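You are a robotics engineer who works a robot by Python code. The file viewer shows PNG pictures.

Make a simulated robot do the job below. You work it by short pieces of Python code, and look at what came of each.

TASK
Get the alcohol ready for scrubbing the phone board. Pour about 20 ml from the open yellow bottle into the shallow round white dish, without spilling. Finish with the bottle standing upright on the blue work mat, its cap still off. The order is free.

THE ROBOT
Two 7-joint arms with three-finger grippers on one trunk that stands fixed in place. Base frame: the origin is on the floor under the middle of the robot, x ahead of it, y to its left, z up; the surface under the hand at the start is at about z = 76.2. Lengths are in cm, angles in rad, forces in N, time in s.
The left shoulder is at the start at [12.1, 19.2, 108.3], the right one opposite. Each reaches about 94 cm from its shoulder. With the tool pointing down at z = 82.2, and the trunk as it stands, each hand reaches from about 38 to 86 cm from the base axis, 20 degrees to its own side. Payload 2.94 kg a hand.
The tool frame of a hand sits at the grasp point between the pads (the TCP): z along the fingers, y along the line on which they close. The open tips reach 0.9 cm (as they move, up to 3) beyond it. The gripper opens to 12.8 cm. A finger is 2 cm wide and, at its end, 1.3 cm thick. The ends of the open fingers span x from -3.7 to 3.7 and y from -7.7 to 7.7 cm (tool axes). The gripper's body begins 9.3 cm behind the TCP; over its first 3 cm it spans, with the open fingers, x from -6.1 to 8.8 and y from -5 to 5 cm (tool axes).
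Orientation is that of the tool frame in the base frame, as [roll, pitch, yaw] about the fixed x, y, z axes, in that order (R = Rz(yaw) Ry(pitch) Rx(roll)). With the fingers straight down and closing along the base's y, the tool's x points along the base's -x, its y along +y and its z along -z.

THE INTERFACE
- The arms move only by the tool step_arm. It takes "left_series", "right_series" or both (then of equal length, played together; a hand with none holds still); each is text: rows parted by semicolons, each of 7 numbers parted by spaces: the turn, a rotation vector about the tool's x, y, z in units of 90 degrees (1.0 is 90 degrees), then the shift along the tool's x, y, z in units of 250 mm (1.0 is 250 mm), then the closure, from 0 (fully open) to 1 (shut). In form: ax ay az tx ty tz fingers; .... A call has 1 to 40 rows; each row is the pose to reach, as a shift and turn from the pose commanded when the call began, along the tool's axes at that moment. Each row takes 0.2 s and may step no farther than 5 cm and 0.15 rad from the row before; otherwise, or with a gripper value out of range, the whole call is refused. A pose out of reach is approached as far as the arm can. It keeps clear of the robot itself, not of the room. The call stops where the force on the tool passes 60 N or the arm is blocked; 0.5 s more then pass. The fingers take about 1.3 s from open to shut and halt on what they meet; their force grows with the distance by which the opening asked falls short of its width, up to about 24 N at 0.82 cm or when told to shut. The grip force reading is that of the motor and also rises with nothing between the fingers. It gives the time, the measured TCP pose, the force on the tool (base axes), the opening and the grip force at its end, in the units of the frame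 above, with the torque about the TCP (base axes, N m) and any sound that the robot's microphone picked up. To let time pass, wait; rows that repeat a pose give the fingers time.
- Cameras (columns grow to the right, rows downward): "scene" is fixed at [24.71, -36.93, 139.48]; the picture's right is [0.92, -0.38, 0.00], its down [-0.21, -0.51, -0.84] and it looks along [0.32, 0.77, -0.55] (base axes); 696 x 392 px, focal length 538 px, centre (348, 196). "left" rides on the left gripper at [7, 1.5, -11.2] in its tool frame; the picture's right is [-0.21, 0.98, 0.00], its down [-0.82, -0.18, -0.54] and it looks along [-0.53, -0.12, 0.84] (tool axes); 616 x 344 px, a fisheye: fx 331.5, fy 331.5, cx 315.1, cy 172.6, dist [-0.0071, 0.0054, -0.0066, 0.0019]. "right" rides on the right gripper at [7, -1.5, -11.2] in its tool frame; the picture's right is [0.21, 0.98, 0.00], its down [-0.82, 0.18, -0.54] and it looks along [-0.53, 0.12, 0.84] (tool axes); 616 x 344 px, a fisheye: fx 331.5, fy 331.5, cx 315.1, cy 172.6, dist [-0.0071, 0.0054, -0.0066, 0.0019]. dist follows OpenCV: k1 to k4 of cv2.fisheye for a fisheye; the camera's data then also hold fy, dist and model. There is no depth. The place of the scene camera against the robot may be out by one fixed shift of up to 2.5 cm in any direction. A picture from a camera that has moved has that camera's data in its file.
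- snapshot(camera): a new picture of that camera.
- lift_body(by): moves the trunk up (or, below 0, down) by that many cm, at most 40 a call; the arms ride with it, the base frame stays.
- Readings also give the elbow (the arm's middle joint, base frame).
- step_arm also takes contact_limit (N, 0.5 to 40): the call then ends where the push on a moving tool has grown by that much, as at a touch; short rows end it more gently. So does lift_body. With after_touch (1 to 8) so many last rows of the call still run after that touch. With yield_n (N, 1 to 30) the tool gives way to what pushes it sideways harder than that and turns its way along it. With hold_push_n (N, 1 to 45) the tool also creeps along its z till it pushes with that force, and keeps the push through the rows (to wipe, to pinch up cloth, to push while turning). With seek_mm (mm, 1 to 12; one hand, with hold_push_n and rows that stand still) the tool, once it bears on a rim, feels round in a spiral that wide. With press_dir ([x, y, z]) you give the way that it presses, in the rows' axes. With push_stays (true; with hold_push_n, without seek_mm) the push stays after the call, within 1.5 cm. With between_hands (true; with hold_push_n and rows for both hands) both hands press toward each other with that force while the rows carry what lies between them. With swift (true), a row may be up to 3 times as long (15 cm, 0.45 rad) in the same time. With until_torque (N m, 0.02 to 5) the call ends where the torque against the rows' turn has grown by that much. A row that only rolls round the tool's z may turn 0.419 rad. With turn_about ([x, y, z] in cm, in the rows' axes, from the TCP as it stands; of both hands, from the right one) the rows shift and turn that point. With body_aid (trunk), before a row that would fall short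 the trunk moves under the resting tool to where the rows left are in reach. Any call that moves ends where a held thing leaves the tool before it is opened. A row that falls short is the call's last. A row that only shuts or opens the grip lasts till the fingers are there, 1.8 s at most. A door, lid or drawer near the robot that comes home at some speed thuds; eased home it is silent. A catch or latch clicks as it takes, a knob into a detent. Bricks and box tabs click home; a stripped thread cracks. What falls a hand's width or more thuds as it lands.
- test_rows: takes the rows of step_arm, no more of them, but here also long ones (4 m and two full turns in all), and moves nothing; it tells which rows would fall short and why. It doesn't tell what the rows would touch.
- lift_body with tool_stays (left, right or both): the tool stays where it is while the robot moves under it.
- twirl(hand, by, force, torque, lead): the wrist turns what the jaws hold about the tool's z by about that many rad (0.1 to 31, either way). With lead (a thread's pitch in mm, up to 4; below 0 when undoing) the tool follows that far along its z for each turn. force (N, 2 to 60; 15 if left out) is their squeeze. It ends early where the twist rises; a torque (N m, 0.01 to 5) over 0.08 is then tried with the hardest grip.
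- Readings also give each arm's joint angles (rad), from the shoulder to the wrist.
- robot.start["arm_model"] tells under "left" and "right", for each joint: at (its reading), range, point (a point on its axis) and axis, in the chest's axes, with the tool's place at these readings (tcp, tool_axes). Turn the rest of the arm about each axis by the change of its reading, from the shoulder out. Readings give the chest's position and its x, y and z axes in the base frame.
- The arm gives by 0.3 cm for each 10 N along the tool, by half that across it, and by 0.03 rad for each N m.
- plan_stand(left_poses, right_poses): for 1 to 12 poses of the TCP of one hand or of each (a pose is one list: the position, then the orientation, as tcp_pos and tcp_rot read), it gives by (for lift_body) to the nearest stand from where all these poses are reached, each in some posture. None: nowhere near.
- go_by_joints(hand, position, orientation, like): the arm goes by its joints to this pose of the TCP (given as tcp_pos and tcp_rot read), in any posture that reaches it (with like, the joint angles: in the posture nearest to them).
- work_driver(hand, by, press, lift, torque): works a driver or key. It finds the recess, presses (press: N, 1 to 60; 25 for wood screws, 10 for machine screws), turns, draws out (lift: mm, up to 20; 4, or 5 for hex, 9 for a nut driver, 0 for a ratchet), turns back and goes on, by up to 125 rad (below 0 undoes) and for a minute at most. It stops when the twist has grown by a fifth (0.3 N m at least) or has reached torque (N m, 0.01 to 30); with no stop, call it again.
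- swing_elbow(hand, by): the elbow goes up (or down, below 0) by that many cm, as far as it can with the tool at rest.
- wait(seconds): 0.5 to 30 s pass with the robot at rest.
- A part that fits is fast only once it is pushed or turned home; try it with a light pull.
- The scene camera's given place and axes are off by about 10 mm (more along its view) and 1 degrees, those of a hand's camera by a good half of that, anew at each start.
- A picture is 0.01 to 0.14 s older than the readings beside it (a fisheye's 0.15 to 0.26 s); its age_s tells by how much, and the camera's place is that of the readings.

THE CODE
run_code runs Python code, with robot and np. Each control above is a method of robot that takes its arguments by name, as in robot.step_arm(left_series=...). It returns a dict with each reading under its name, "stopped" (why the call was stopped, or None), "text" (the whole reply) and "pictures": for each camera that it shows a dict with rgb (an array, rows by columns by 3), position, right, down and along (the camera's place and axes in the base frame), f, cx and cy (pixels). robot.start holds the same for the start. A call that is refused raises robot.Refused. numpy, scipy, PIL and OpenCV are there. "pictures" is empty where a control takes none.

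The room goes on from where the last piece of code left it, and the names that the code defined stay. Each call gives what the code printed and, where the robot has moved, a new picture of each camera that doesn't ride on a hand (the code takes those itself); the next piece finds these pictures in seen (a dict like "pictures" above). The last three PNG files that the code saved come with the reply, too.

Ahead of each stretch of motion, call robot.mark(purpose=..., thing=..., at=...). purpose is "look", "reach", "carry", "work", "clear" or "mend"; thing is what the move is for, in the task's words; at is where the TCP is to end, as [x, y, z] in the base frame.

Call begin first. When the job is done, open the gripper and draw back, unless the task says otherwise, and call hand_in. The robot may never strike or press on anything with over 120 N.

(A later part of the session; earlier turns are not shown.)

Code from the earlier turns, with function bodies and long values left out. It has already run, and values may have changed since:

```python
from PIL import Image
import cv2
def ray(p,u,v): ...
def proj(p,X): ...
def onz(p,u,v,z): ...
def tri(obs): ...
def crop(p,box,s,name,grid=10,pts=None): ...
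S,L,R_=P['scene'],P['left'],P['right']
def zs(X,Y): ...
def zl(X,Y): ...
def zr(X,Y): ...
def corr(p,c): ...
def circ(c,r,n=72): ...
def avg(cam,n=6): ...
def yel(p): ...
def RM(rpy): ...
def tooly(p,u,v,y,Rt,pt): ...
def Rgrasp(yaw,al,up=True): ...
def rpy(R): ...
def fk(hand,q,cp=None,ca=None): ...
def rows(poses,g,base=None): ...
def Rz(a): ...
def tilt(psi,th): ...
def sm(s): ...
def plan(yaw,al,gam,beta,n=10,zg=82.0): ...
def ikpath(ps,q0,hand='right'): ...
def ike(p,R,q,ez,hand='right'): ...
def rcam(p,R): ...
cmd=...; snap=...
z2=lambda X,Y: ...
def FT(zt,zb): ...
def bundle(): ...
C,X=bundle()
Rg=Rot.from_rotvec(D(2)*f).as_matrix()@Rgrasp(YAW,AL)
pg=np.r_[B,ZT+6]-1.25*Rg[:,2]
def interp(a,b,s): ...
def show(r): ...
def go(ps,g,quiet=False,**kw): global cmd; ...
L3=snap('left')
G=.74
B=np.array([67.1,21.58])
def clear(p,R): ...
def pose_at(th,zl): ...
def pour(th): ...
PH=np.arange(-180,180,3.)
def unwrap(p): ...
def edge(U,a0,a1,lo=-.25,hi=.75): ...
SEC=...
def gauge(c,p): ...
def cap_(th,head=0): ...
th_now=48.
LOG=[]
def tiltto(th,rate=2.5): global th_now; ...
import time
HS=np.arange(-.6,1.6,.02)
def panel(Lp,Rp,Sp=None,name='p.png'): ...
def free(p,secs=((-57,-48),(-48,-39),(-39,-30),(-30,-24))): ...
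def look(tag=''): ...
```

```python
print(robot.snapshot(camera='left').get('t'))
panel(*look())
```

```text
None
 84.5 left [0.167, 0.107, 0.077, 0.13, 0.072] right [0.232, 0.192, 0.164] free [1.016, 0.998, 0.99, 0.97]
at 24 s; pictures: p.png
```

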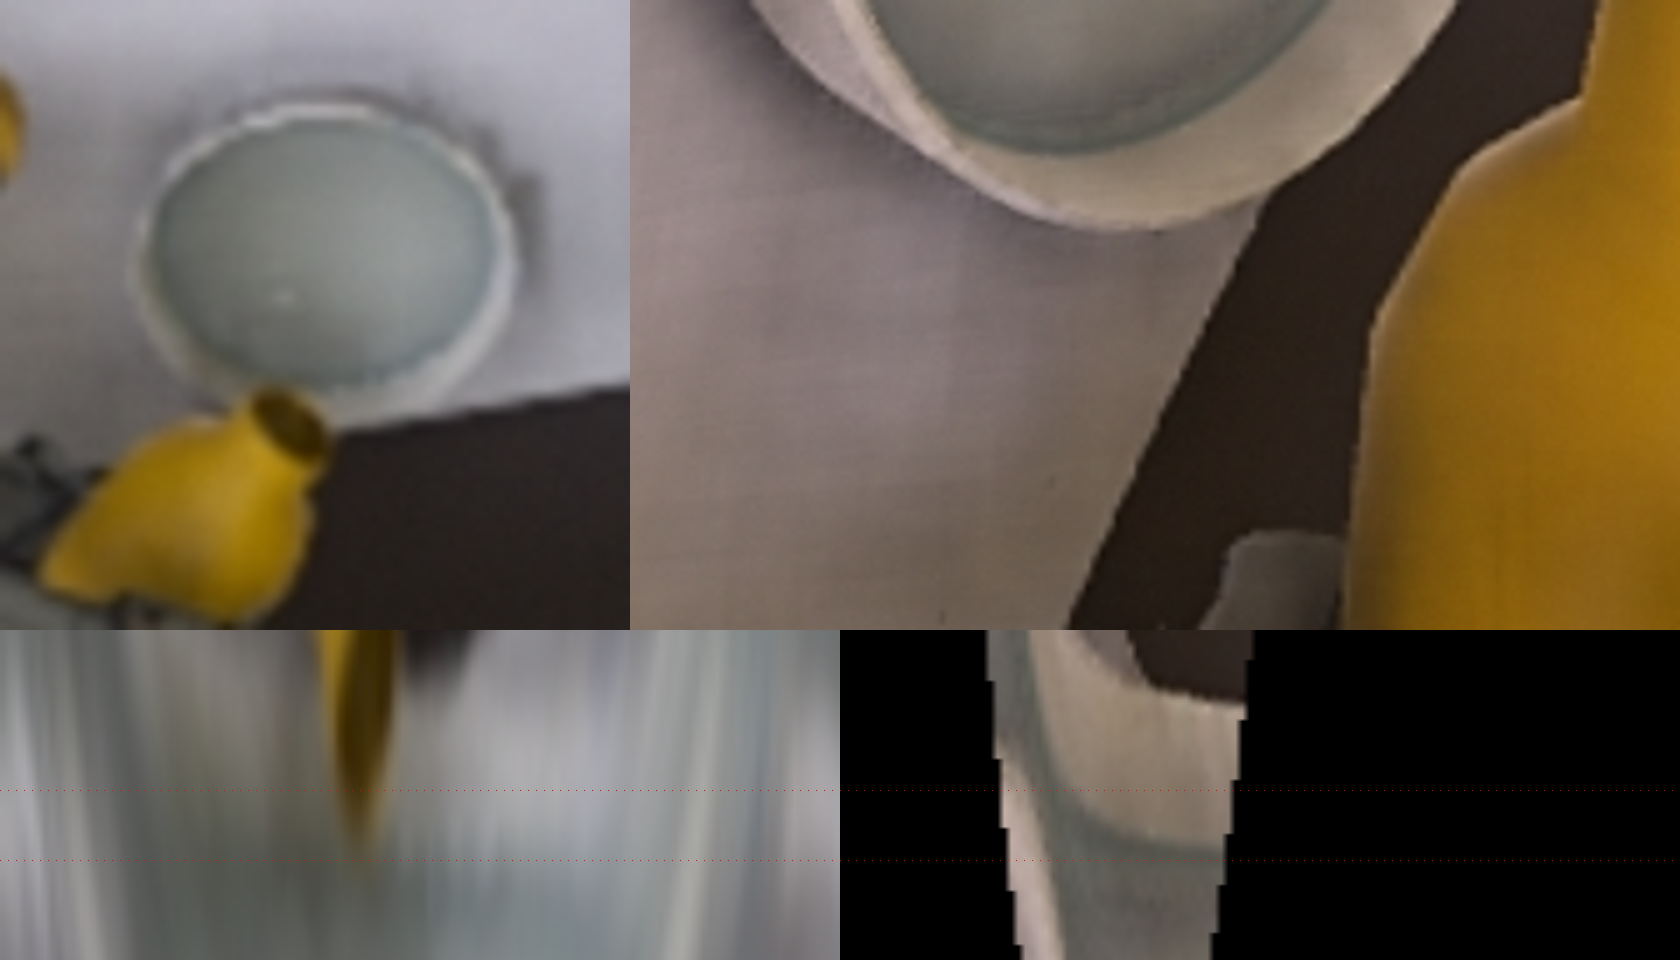

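```python
r=tiltto(86.5,1.);time.sleep(.6);look()
w=robot.wait(seconds=1.0);print(w['t'],[l for l in w['text'].split('\n') if 'sound' in l]);panel(*look())
```

```text
t 25.0 None tilt 86.39 lip [69.9  34.13 80.82] [0.4, -0.6, -1.3] [47.35, -11.8, 103.26] []
 86.5 left [0.047, 0.031, 0.138, 0.258, 0.203] right [0.273, 0.234, 0.212] free [0.903, 0.874, 0.849, 0.841]
26.8 []
 86.5 left [-0.003, 0.082, 0.303, 0.267, 0.271] right [0.322, 0.283, 0.25] free [0.849, 0.821, 0.804, 0.793]
at 27 s; pictures: scene, p.png
```

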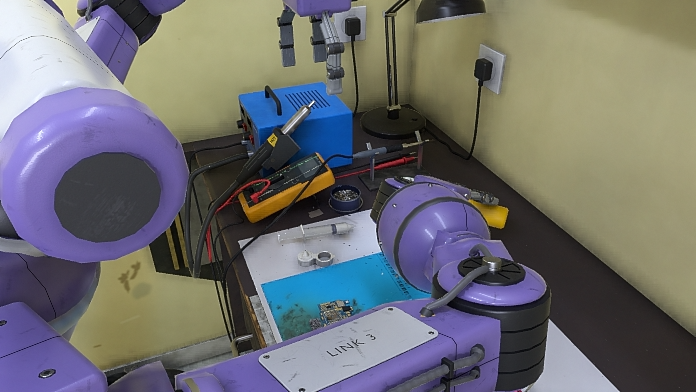

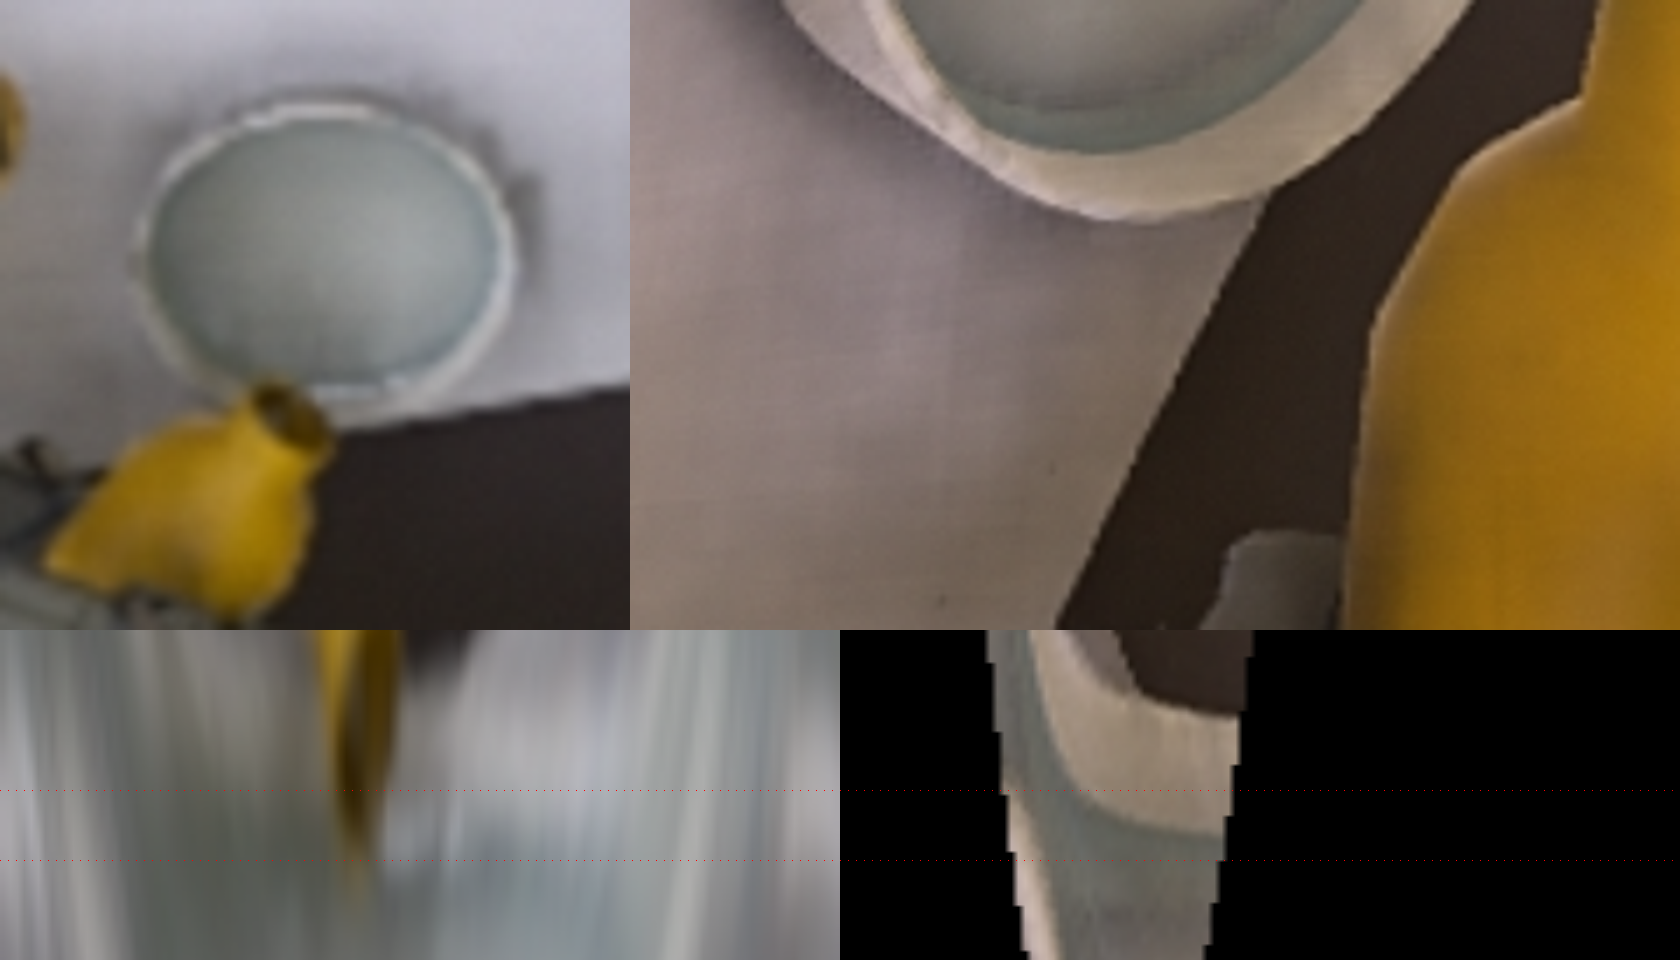

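```python
BASE=np.array([1.025,1.01,1.0,.985])
def vol():
    Rp=snap('right');fr=np.array(free(Rp));v=float(np.nanmedian(BASE-fr)*42.5);print(th_now,fr,round(v,1));return v,Rp
v,Rp=vol()
r=tiltto(86.5+min(2.2,(20-v)/4.8),1.);time.sleep(.25)
vp=v
for i in range(12):
    v,Rp=vol()
    if not v<18.6: break
    if i>0 and v-vp<.6 and v<17.8 and th_now<90.5: r=tiltto(th_now+.6,1.);time.sleep(.25)
    else: w=robot.wait(seconds=.5)
    vp=v
Lp=snap('left')
r=tiltto(76,3.);time.sleep(.6)
panel(Lp,Rp,name='a.png')
panel(*look())
```

```text
86.5 [0.775 0.737 0.72  0.711] 11.6
t 31.1 None tilt 88.41 lip [70.02 34.16 80.56] [0.3, -0.5, -0.9] [47.68, -11.35, 103.64] []
88.24505208333333 [0.715 0.687 0.675   nan] 13.7
88.24505208333333 [0.679 0.664 0.632   nan] 14.7
88.24505208333333 [0.651 0.634 0.612   nan] 16.0
88.24505208333333 [0.621 0.596 0.58    nan] 17.6
88.24505208333333 [0.604 0.58  0.566   nan] 18.3
88.24505208333333 [0.581 0.558 0.537   nan] 19.2
t 36.2 None tilt 76.16 lip [69.9  34.17 82.25] [0.1, -1.0, -0.2] [47.97, -13.26, 102.8] []
 76 left [0.635, 0.508, 0.501, 0.475, 0.441] right [0.593, 0.549, 0.52] free [0.621, 0.666, 0.635, 0.618]
at 37 s; pictures: scene, a.png, p.png
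```

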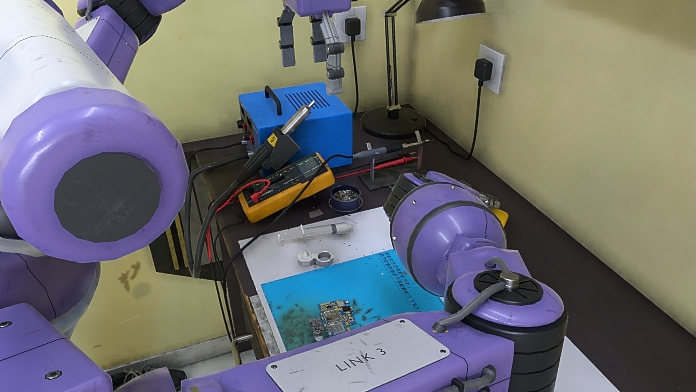

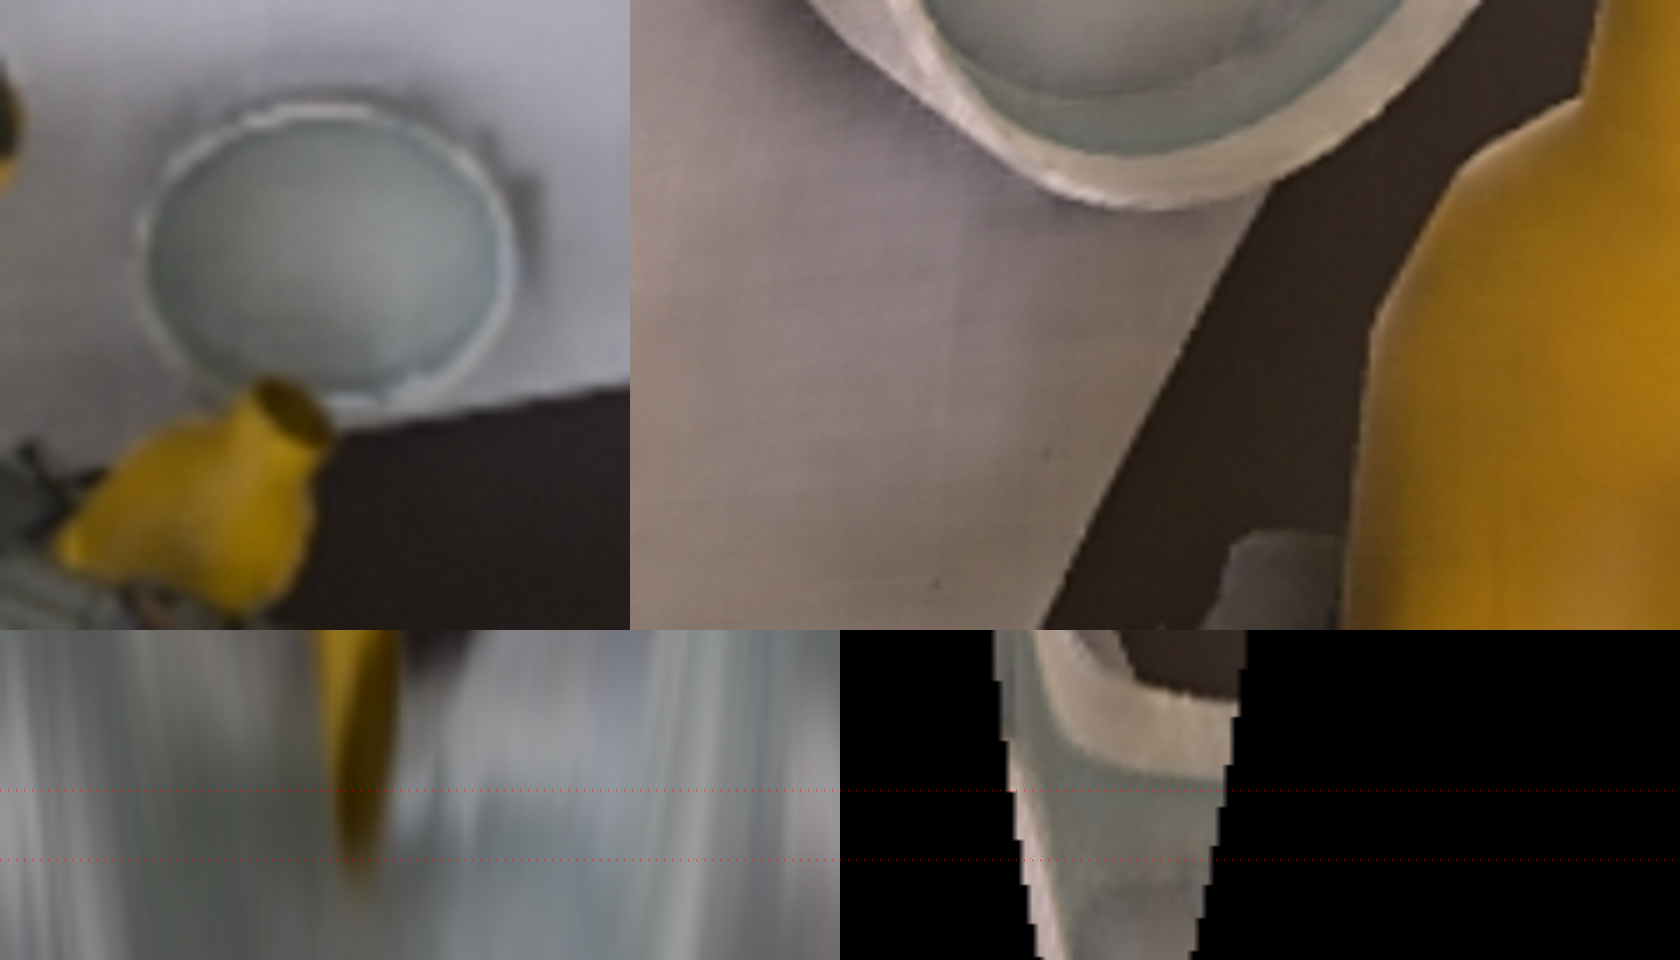

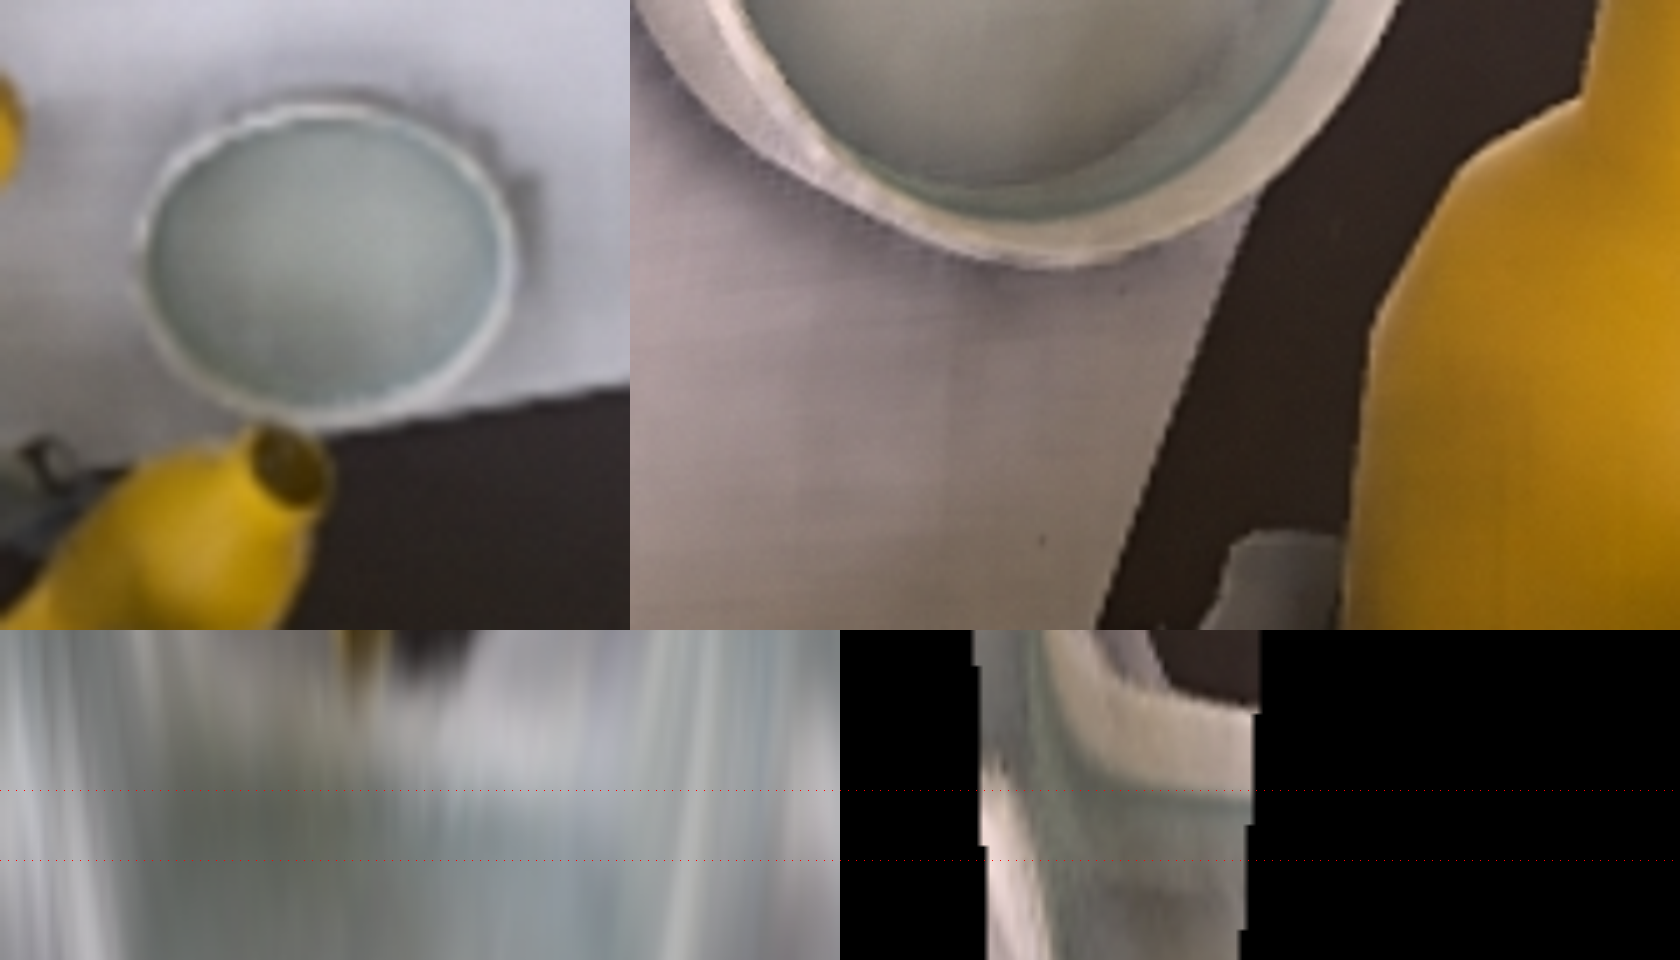

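```python
Lp,Rp=look()
old=[l for l in LOG if l[0]==76][0]
print(gauge('right',old[2]),gauge('right',Rp));print(gauge('left',old[1]),gauge('left',Lp))
a=np.vstack([crop(p,(130,0,300,62),9,None,10) for p in(old[2],Rp)]);Image.fromarray(a).save('a.png')
for p in(old[2],Rp):
    U=unwrap(p);m=(PH>=-33)&(PH<-18);print([(round(h,2),int(v)) for h,v in zip(HS[::2],U[::2,m,0].mean(1))])
```

```text
76 left [0.625, 0.494, 0.509, 0.478, 0.433] right [0.592, 0.551, 0.519] free [0.62, 0.68, 0.634, 0.62]
[0.04, 0.043, 0.047, 0.045, 0.051, nan] [0.67, 0.592, 0.551, 0.519, 0.499, nan]
[0.306, 0.205, 0.177, 0.044, 0.14, 0.105, 0.112, 0.075] [0.733, 0.698, 0.646, 0.625, 0.494, 0.509, 0.478, 0.433]
[(np.float64(-0.6), 98), (np.float64(-0.56), 97), (np.float64(-0.52), 96), (np.float64(-0.48), 95), (np.float64(-0.44), 94), (np.float64(-0.4), 94), (np.float64(-0.36), 95), (np.float64(-0.32), 96), (np.float64(-0.28), 98), (np.float64(-0.24), 98), (np.float64(-0.2), 99), (np.float64(-0.16), 99), (np.float64(-0.12), 96), (np.float64(-0.08), 93), (np.float64(-0.04), 92), (np.float64(0.0), 99), (np.float64(0.04), 113), (np.float64(0.08), 128), (np.float64(0.12), 137), (np.float64(0.16), 139), (np.float64(0.2), 139), (np.float64(0.24), 140), (np.float64(0.28), 140), (np.float64(0.32), 141), (np.float64(0.36), 142), (np.float64(0.4), 142), (np.float64(0.44), 143), (np.float64(0.48), 144), (np.float64(0.52), 146), (np.float64(0.56), 149), (np.float64(0.6), 151), (np.float64(0.64), 154), (np.float64(0.68), 156), (np.float64(0.72), 158), (np.float64(0.76), 159), (np.float64(0.8), 160), (np.float64(0.84), 162), (np.float64(0.88), 164), (np.float64(0.92), 168), (np.float64(0.96), 175), (np.float64(1.0), 167), (np.float64(1.04), 121), (np.float64(1.08), 65), (np.float64(1.12), 41), (np.float64(1.16), 40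), (np.float64(1.2), 44), (np.float64(1.24), 45), (np.float64(1.28), 44), (np.float64(1.32), 44), (np.float64(1.36), 45), (np.float64(1.4), 46), (np.float64(1.44), 46), (np.float64(1.48), 46), (np.float64(1.52), 46), (np.float64(1.56), 47)]
[(np.float64(-0.6), 112), (np.float64(-0.56), 111), (np.float64(-0.52), 110), (np.float64(-0.48), 109), (np.float64(-0.44), 107), (np.float64(-0.4), 105), (np.float64(-0.36), 103), (np.float64(-0.32), 102), (np.float64(-0.28), 101), (np.float64(-0.24), 101), (np.float64(-0.2), 102), (np.float64(-0.16), 104), (np.float64(-0.12), 108), (np.float64(-0.08), 109), (np.float64(-0.04), 109), (np.float64(0.0), 111), (np.float64(0.04), 113), (np.float64(0.08), 114), (np.float64(0.12), 114), (np.float64(0.16), 115), (np.float64(0.2), 115), (np.float64(0.24), 115), (np.float64(0.28), 114), (np.float64(0.32), 112), (np.float64(0.36), 107), (np.float64(0.4), 102), (np.float64(0.44), 104), (np.float64(0.48), 118), (np.float64(0.52), 138), (np.float64(0.56), 154), (np.float64(0.6), 161), (np.float64(0.64), 163), (np.float64(0.68), 164), (np.float64(0.72), 165), (np.float64(0.76), 166), (np.float64(0.8), 167), (np.float64(0.84), 169), (np.float64(0.88), 171), (np.float64(0.92), 172), (np.float64(0.96), 174), (np.float64(1.0), 180), (np.float64(1.04), 185), (np.float64(1.08), 171), (np.float64(1.12), 119), (np.float64(1.16), 64), (np.float64(1.2), 45), (np.float64(1.24), 44), (np.float64(1.28), 47), (np.float64(1.32), 48), (np.float64(1.36), 48), (np.float64(1.4), 48), (np.float64(1.44), 47), (np.float64(1.48), 47), (np.float64(1.52), 48), (np.float64(1.56), 48)]
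at 37 s; pictures: a.png
```

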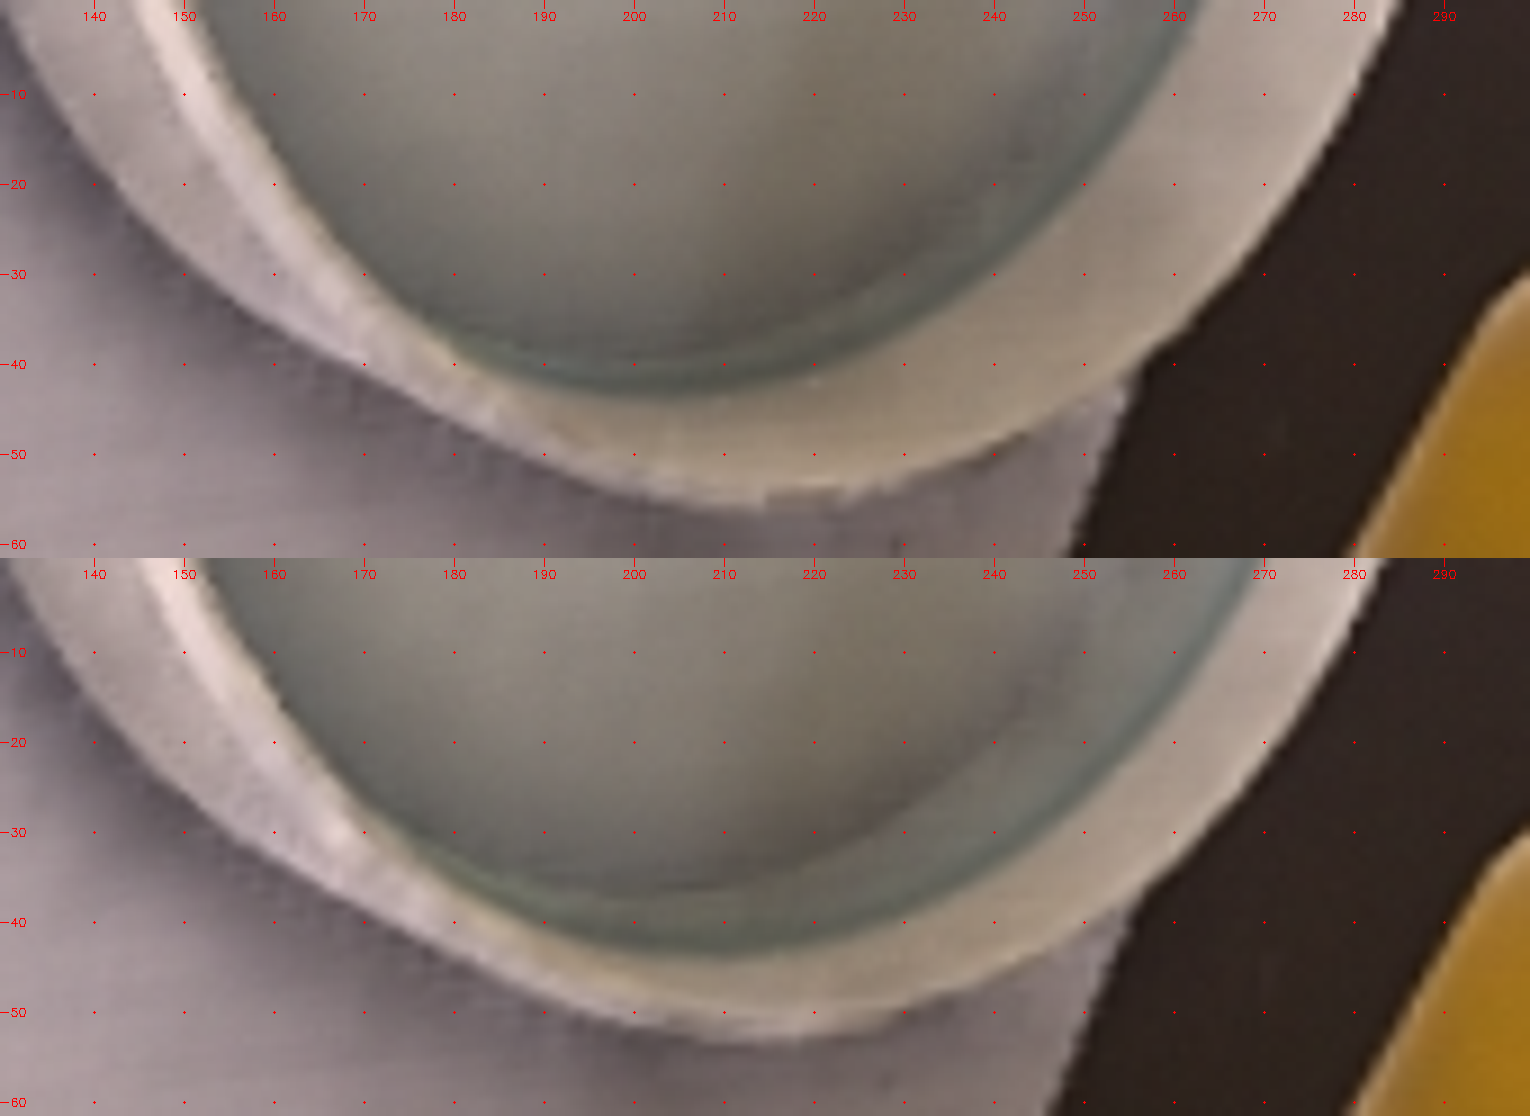

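```python
robot.mark(purpose='work',thing='open yellow bottle',at=pour(88.7)[0].round(1).tolist())
r=go([pour(t) for t in(78.5,81.5,84,86,87.4,88.3,88.7)],G,quiet=True);th_now=88.7
print(r['t'],np.degrees(np.arccos((RM(r['right_tcp_rot'])@Rg.T)[2,2])))
time.sleep(.25)
for i in range(4):
    v,Rp=vol()
    if not v<21.5: break
    w=robot.wait(seconds=.5)
r=tiltto(76,3.);time.sleep(.8)
panel(*look())
print(gauge('left',LOG[-1][1]))
```

```text
38.6 88.65881779018959
88.7 [0.571 0.531 0.51  0.508] 20.3
88.7 [0.543 0.515 0.495 0.477] 21.2
88.7 [0.542 0.501 0.496 0.484] 21.4
88.7 [0.524 0.488 0.475 0.469] 22.1
t 42.2 None tilt 76.18 lip [69.93 34.15 82.36] [-0.3, -0.1, -0.4] [47.77, -13.33, 102.43] []
 76 left [0.645, 0.583, 0.54, 0.506, 0.444] right [0.562, 0.537, 0.518] free [0.574, 0.859, 0.579, 0.563]
[0.707, 0.713, 0.691, 0.645, 0.583, 0.54, 0.506, 0.444]
at 43 s; pictures: scene, p.png
```

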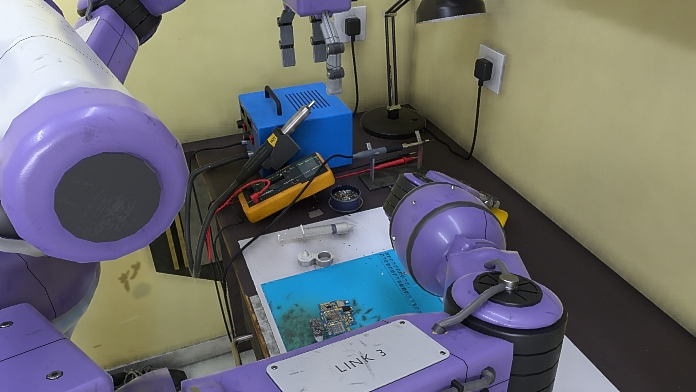

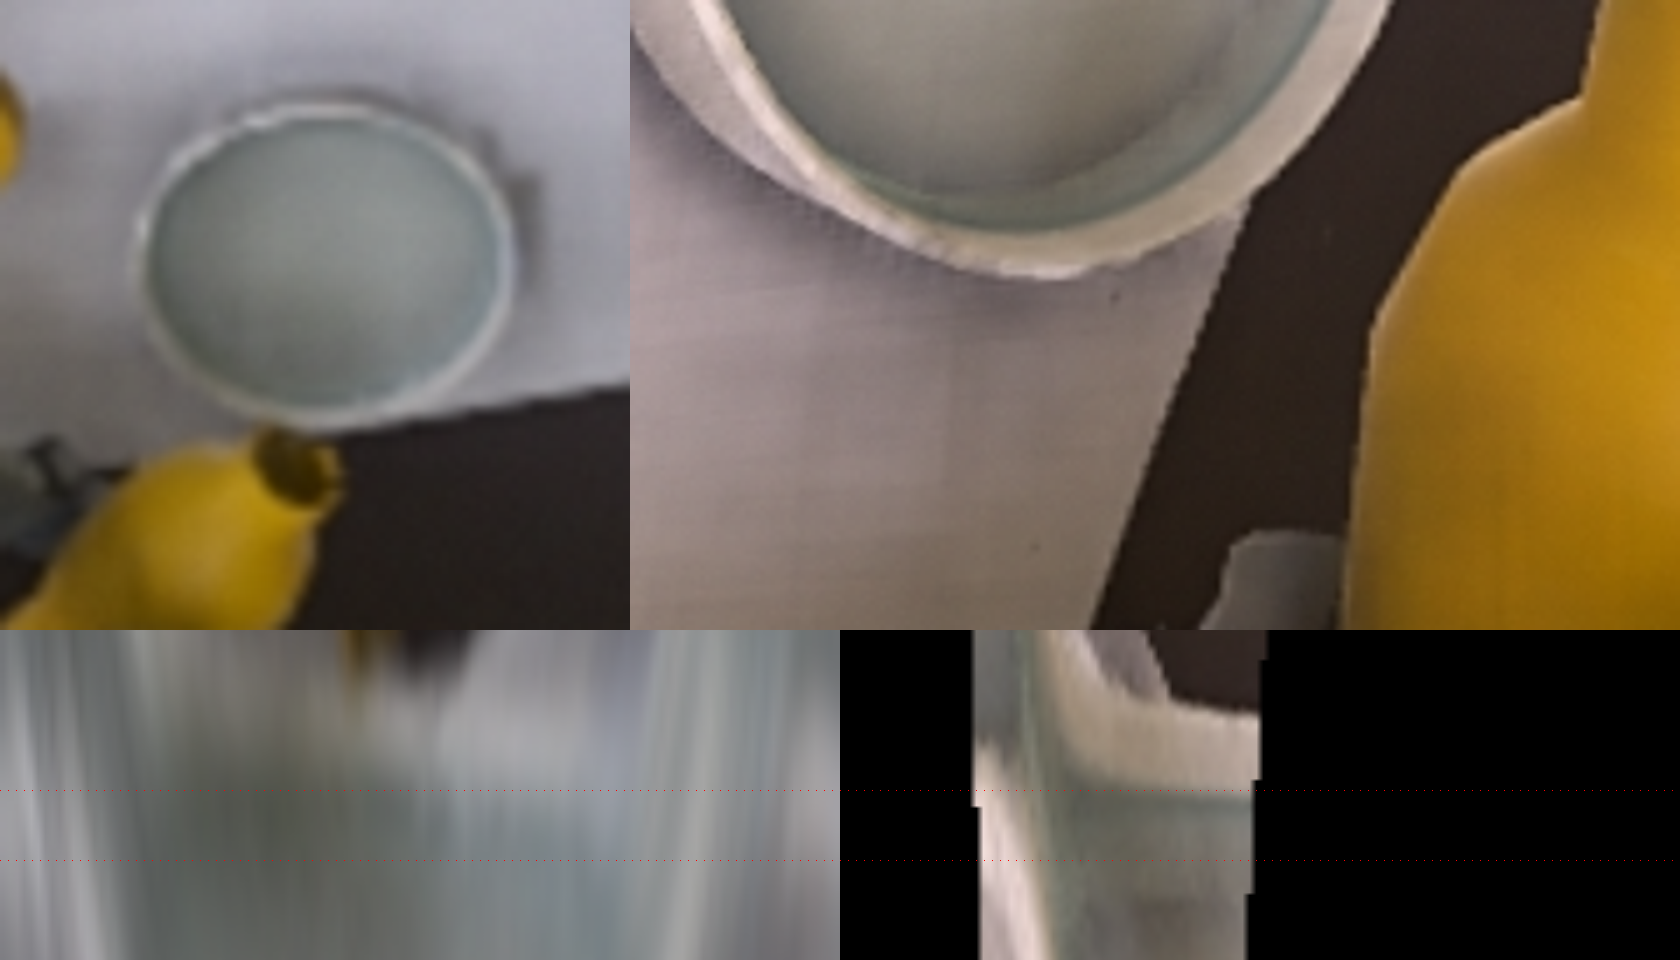

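```python
PL=np.array([52.7,22.3])
pplace=pg+np.r_[PL-B,.25]
hover=(pplace+[0,0,1.3],Rg)
N=22;path=[];start=pour(76)
for i in range(1,N+1):
    t=i/N;s=sm(min(t/.75,1));s2=sm(np.clip((t-.15)/.8,0,1))
    R=interp(start,hover,s)[1]
    p=start[0]+(hover[0]-start[0])*s2+np.array([0,0,3.2])*sm(min(t/.35,1))*(1-sm(np.clip((t-.6)/.4,0,1)))
    path.append((p,R))
cl=np.array([clear(*a) for a in path]);print(cl.round(1).tolist())
tr=robot.test_rows(right_series=rows(path+[(pplace,Rg),(pplace-7*Rg[:,2],Rg)],G))['text'];print(tr)
o=ikpath(path,r['right_joint angles']);print([a[1].round(0).tolist() for a in o[::3]],o[-1][0].round(2))
if cl.min()>1.0 and 'every row' in tr and min(a[1][2] for a in o)>85:
    robot.mark(purpose='carry',thing='open yellow bottle',at=pplace.round(1).tolist())
    r=go(path,G);time.sleep(.4)
    R5=snap('right');L5=snap('left')
    pt,Rt=np.array(r['right_tcp_pos']),RM(r['right_tcp_rot'])
    crop(R5,(0,0,616,344),2,'r.png',0);crop(L5,(60,20,380,240),4,'l.png',0)
```

```text
[[1.3, 2.3, 3.9], [1.6, 2.8, 4.2], [2.1, 2.8, 4.8], [2.8, 2.8, 5.5], [3.0, 3.0, 6.0], [3.1, 3.5, 5.8], [3.2, 3.7, 5.5], [3.0, 4.0, 5.0], [2.9, 4.4, 4.4], [3.0, 4.4, 2.9], [3.1, 4.8, 1.9], [3.3, 5.7, 1.9], [3.5, 7.0, 2.5], [3.7, 8.5, 3.7], [3.7, 9.9, 5.1], [3.5, 11.4, 6.6], [3.2, 12.6, 7.5], [2.8, 13.6, 8.4], [2.3, 14.3, 9.1], [2.0, 14.7, 9.5], [1.7, 14.8, 9.6], [1.6, 14.8, 9.6]]
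every row is in reach
[[48.0, -13.0, 103.0], [48.0, -15.0, 103.0], [48.0, -19.0, 103.0], [47.0, -24.0, 100.0], [45.0, -29.0, 96.0], [42.0, -32.0, 92.0], [40.0, -33.0, 90.0], [40.0, -33.0, 89.0]] [ 1.42  0.75 -1.03  2.03 -2.42  0.53  0.38]
{'stopped': None, 't': 48.2, 'tcp_pos': [52.55, 21.28, 84.47], 'tcp_rot': [-3.043, -1.218, 1.184], 'ft_force': [-0.6, 0.1, -1.3], 'ft_torque': [0.01, 0.02, -0.02], 'gripper_width': 4.17, 'grasp_force': 23.3, 'joint angles': [1.429, 0.757, -1.038, 2.035, -2.426, 0.524, 0.393], 'elbow': [40.11, -33.26, 89.31]}
at 48 s; pictures: scene, r.png, l.png
```

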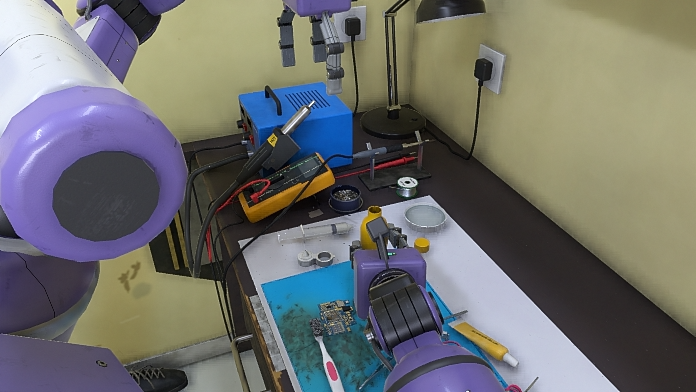

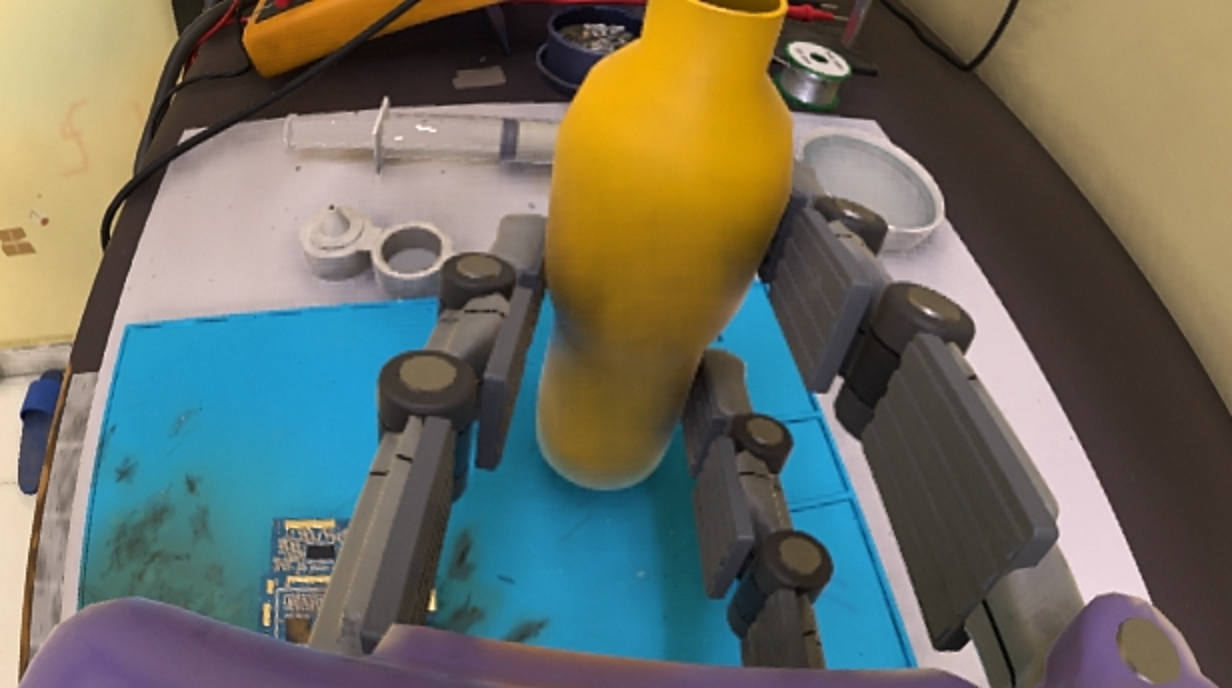

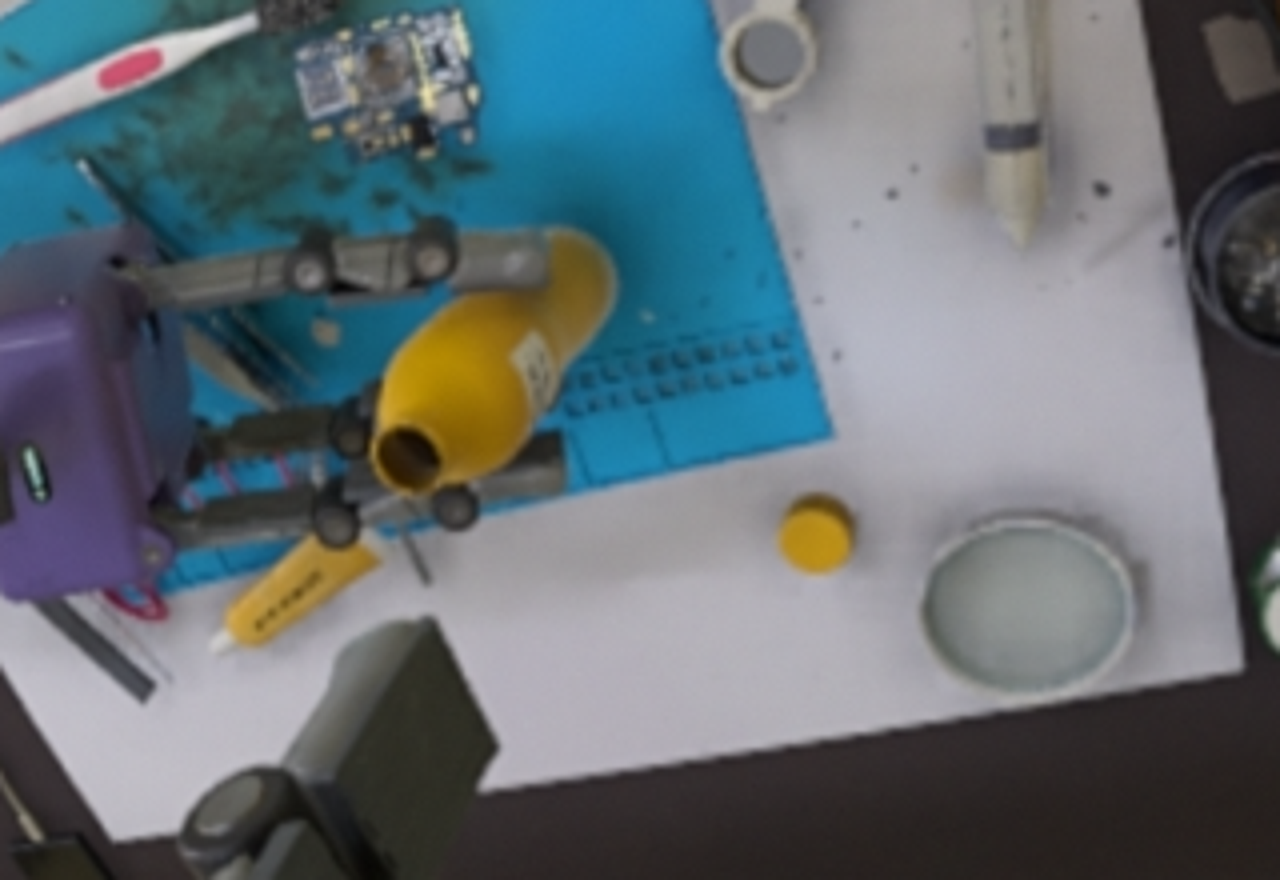

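```python
SEC['scene']=[(a,a+20) for a in range(20,140,20)]
S5=snap('scene');g0=np.array(gauge('scene',corr(S,C['scene'])));g1=np.array(gauge('scene',S5));print(g0,g1,(g1-g0)*42.7)
print('left',(np.array(gauge('left',L5))-np.array(gauge('left',L3)))*42.7)
Image.fromarray(np.hstack([crop(p,(395,190,455,245),12,None) for p in(S,S5)])).save('a.png')
if 17.5<np.median(g1-g0)*42.7:
    robot.mark(purpose='carry',thing='open yellow bottle',at=pplace.round(1).tolist())
    r=go([(pplace+[0,0,z],Rg) for z in(.9,.55,.3,.15,0,-.12,-.24,-.36)],G,contact_limit=2.5);print(pplace)
```

```text
[0.059 0.028 0.079 0.051 0.068 0.094] [0.516 0.504 0.498 0.538 0.508 0.535] [19.5139 20.3252 17.8913 20.7949 18.788  18.8307]
left [20.1544 16.0552 18.1048 21.2219 17.934  18.788  16.653  17.2508]
{'stopped': "stopped in row 8 (right hand): the force on the tool changed by as much as was asked; the commanded pose now lies on the row's line, as far along as the tool got", 't': 50.4, 'tcp_pos': [52.52, 21.16, 83.12], 'tcp_rot': [-3.046, -1.216, 1.185], 'ft_force': [0.4, 0.2, 0.7], 'ft_torque': [0.07, -0.02, 0.0], 'gripper_width': 4.17, 'grasp_force': 22.5, 'joint angles': [1.408, 0.749, -1.045, 2.014, -2.436, 0.503, 0.374], 'elbow': [39.71, -33.07, 88.69]}
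[52.47084405 21.17234704 83.15726474]
at 50 s; pictures: scene, a.png
```

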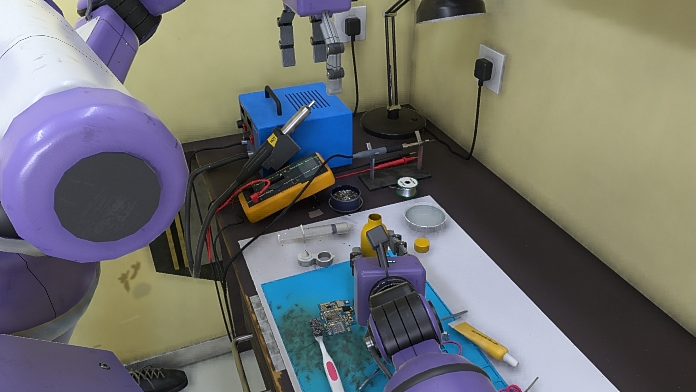

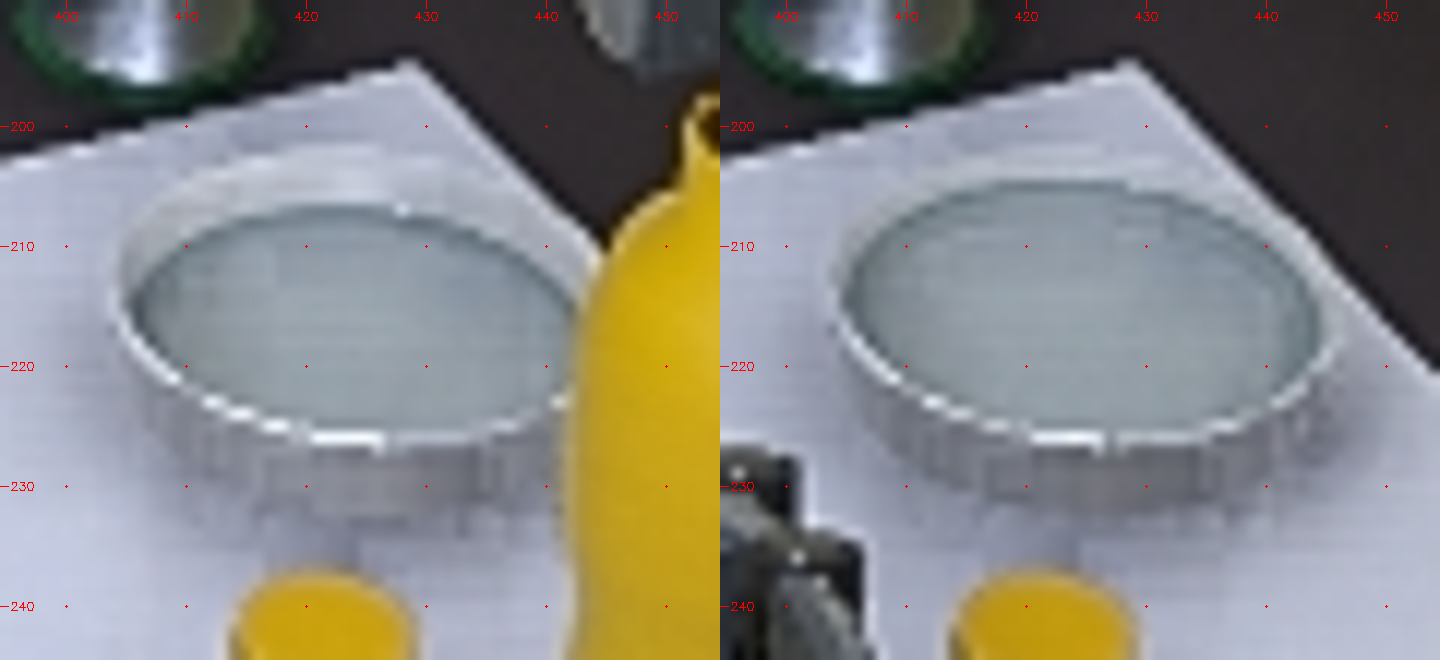

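```python
p0,R0=cmd['p'].copy(),cmd['R'].copy()
ts=np.linspace(0,1,10)[1:]
path=[(p0,R0)]*2+[(p0-10*sm(t)*R0[:,2]+np.array([0,0,7])*sm(np.clip((t-.25)/.75,0,1)),R0) for t in ts]
gs=[.63,.42]+list(.42*(1-np.clip(ts*1.4,0,1)))
tr=robot.test_rows(right_series=rows(path,gs))['text'];print(tr)
if 'every row' in tr:
    robot.mark(purpose='clear',thing='open yellow bottle',at=path[-1][0].round(1).tolist())
    r=go(path,gs);time.sleep(.5)
    crop(snap('right'),(0,0,616,344),2,'r.png',0);crop(snap('left'),(20,0,420,260),3,'l.png',0);crop(snap('scene'),(230,150,560,392),4,'a.png',0)
```

```text
every row is in reach
{'stopped': None, 't': 53.9, 'tcp_pos': [49.73, 12.21, 93.52], 'tcp_rot': [-3.047, -1.217, 1.182], 'ft_force': [-0.9, 0.4, 0.3], 'ft_torque': [0.02, 0.01, -0.03], 'gripper_width': 12.77, 'grasp_force': 0.0, 'joint angles': [1.466, 1.075, -0.911, 2.325, -2.232, 0.559, 0.457], 'elbow': [38.47, -41.98, 97.31]}
at 54 s; pictures: scene, r.png, l.png, a.png
```

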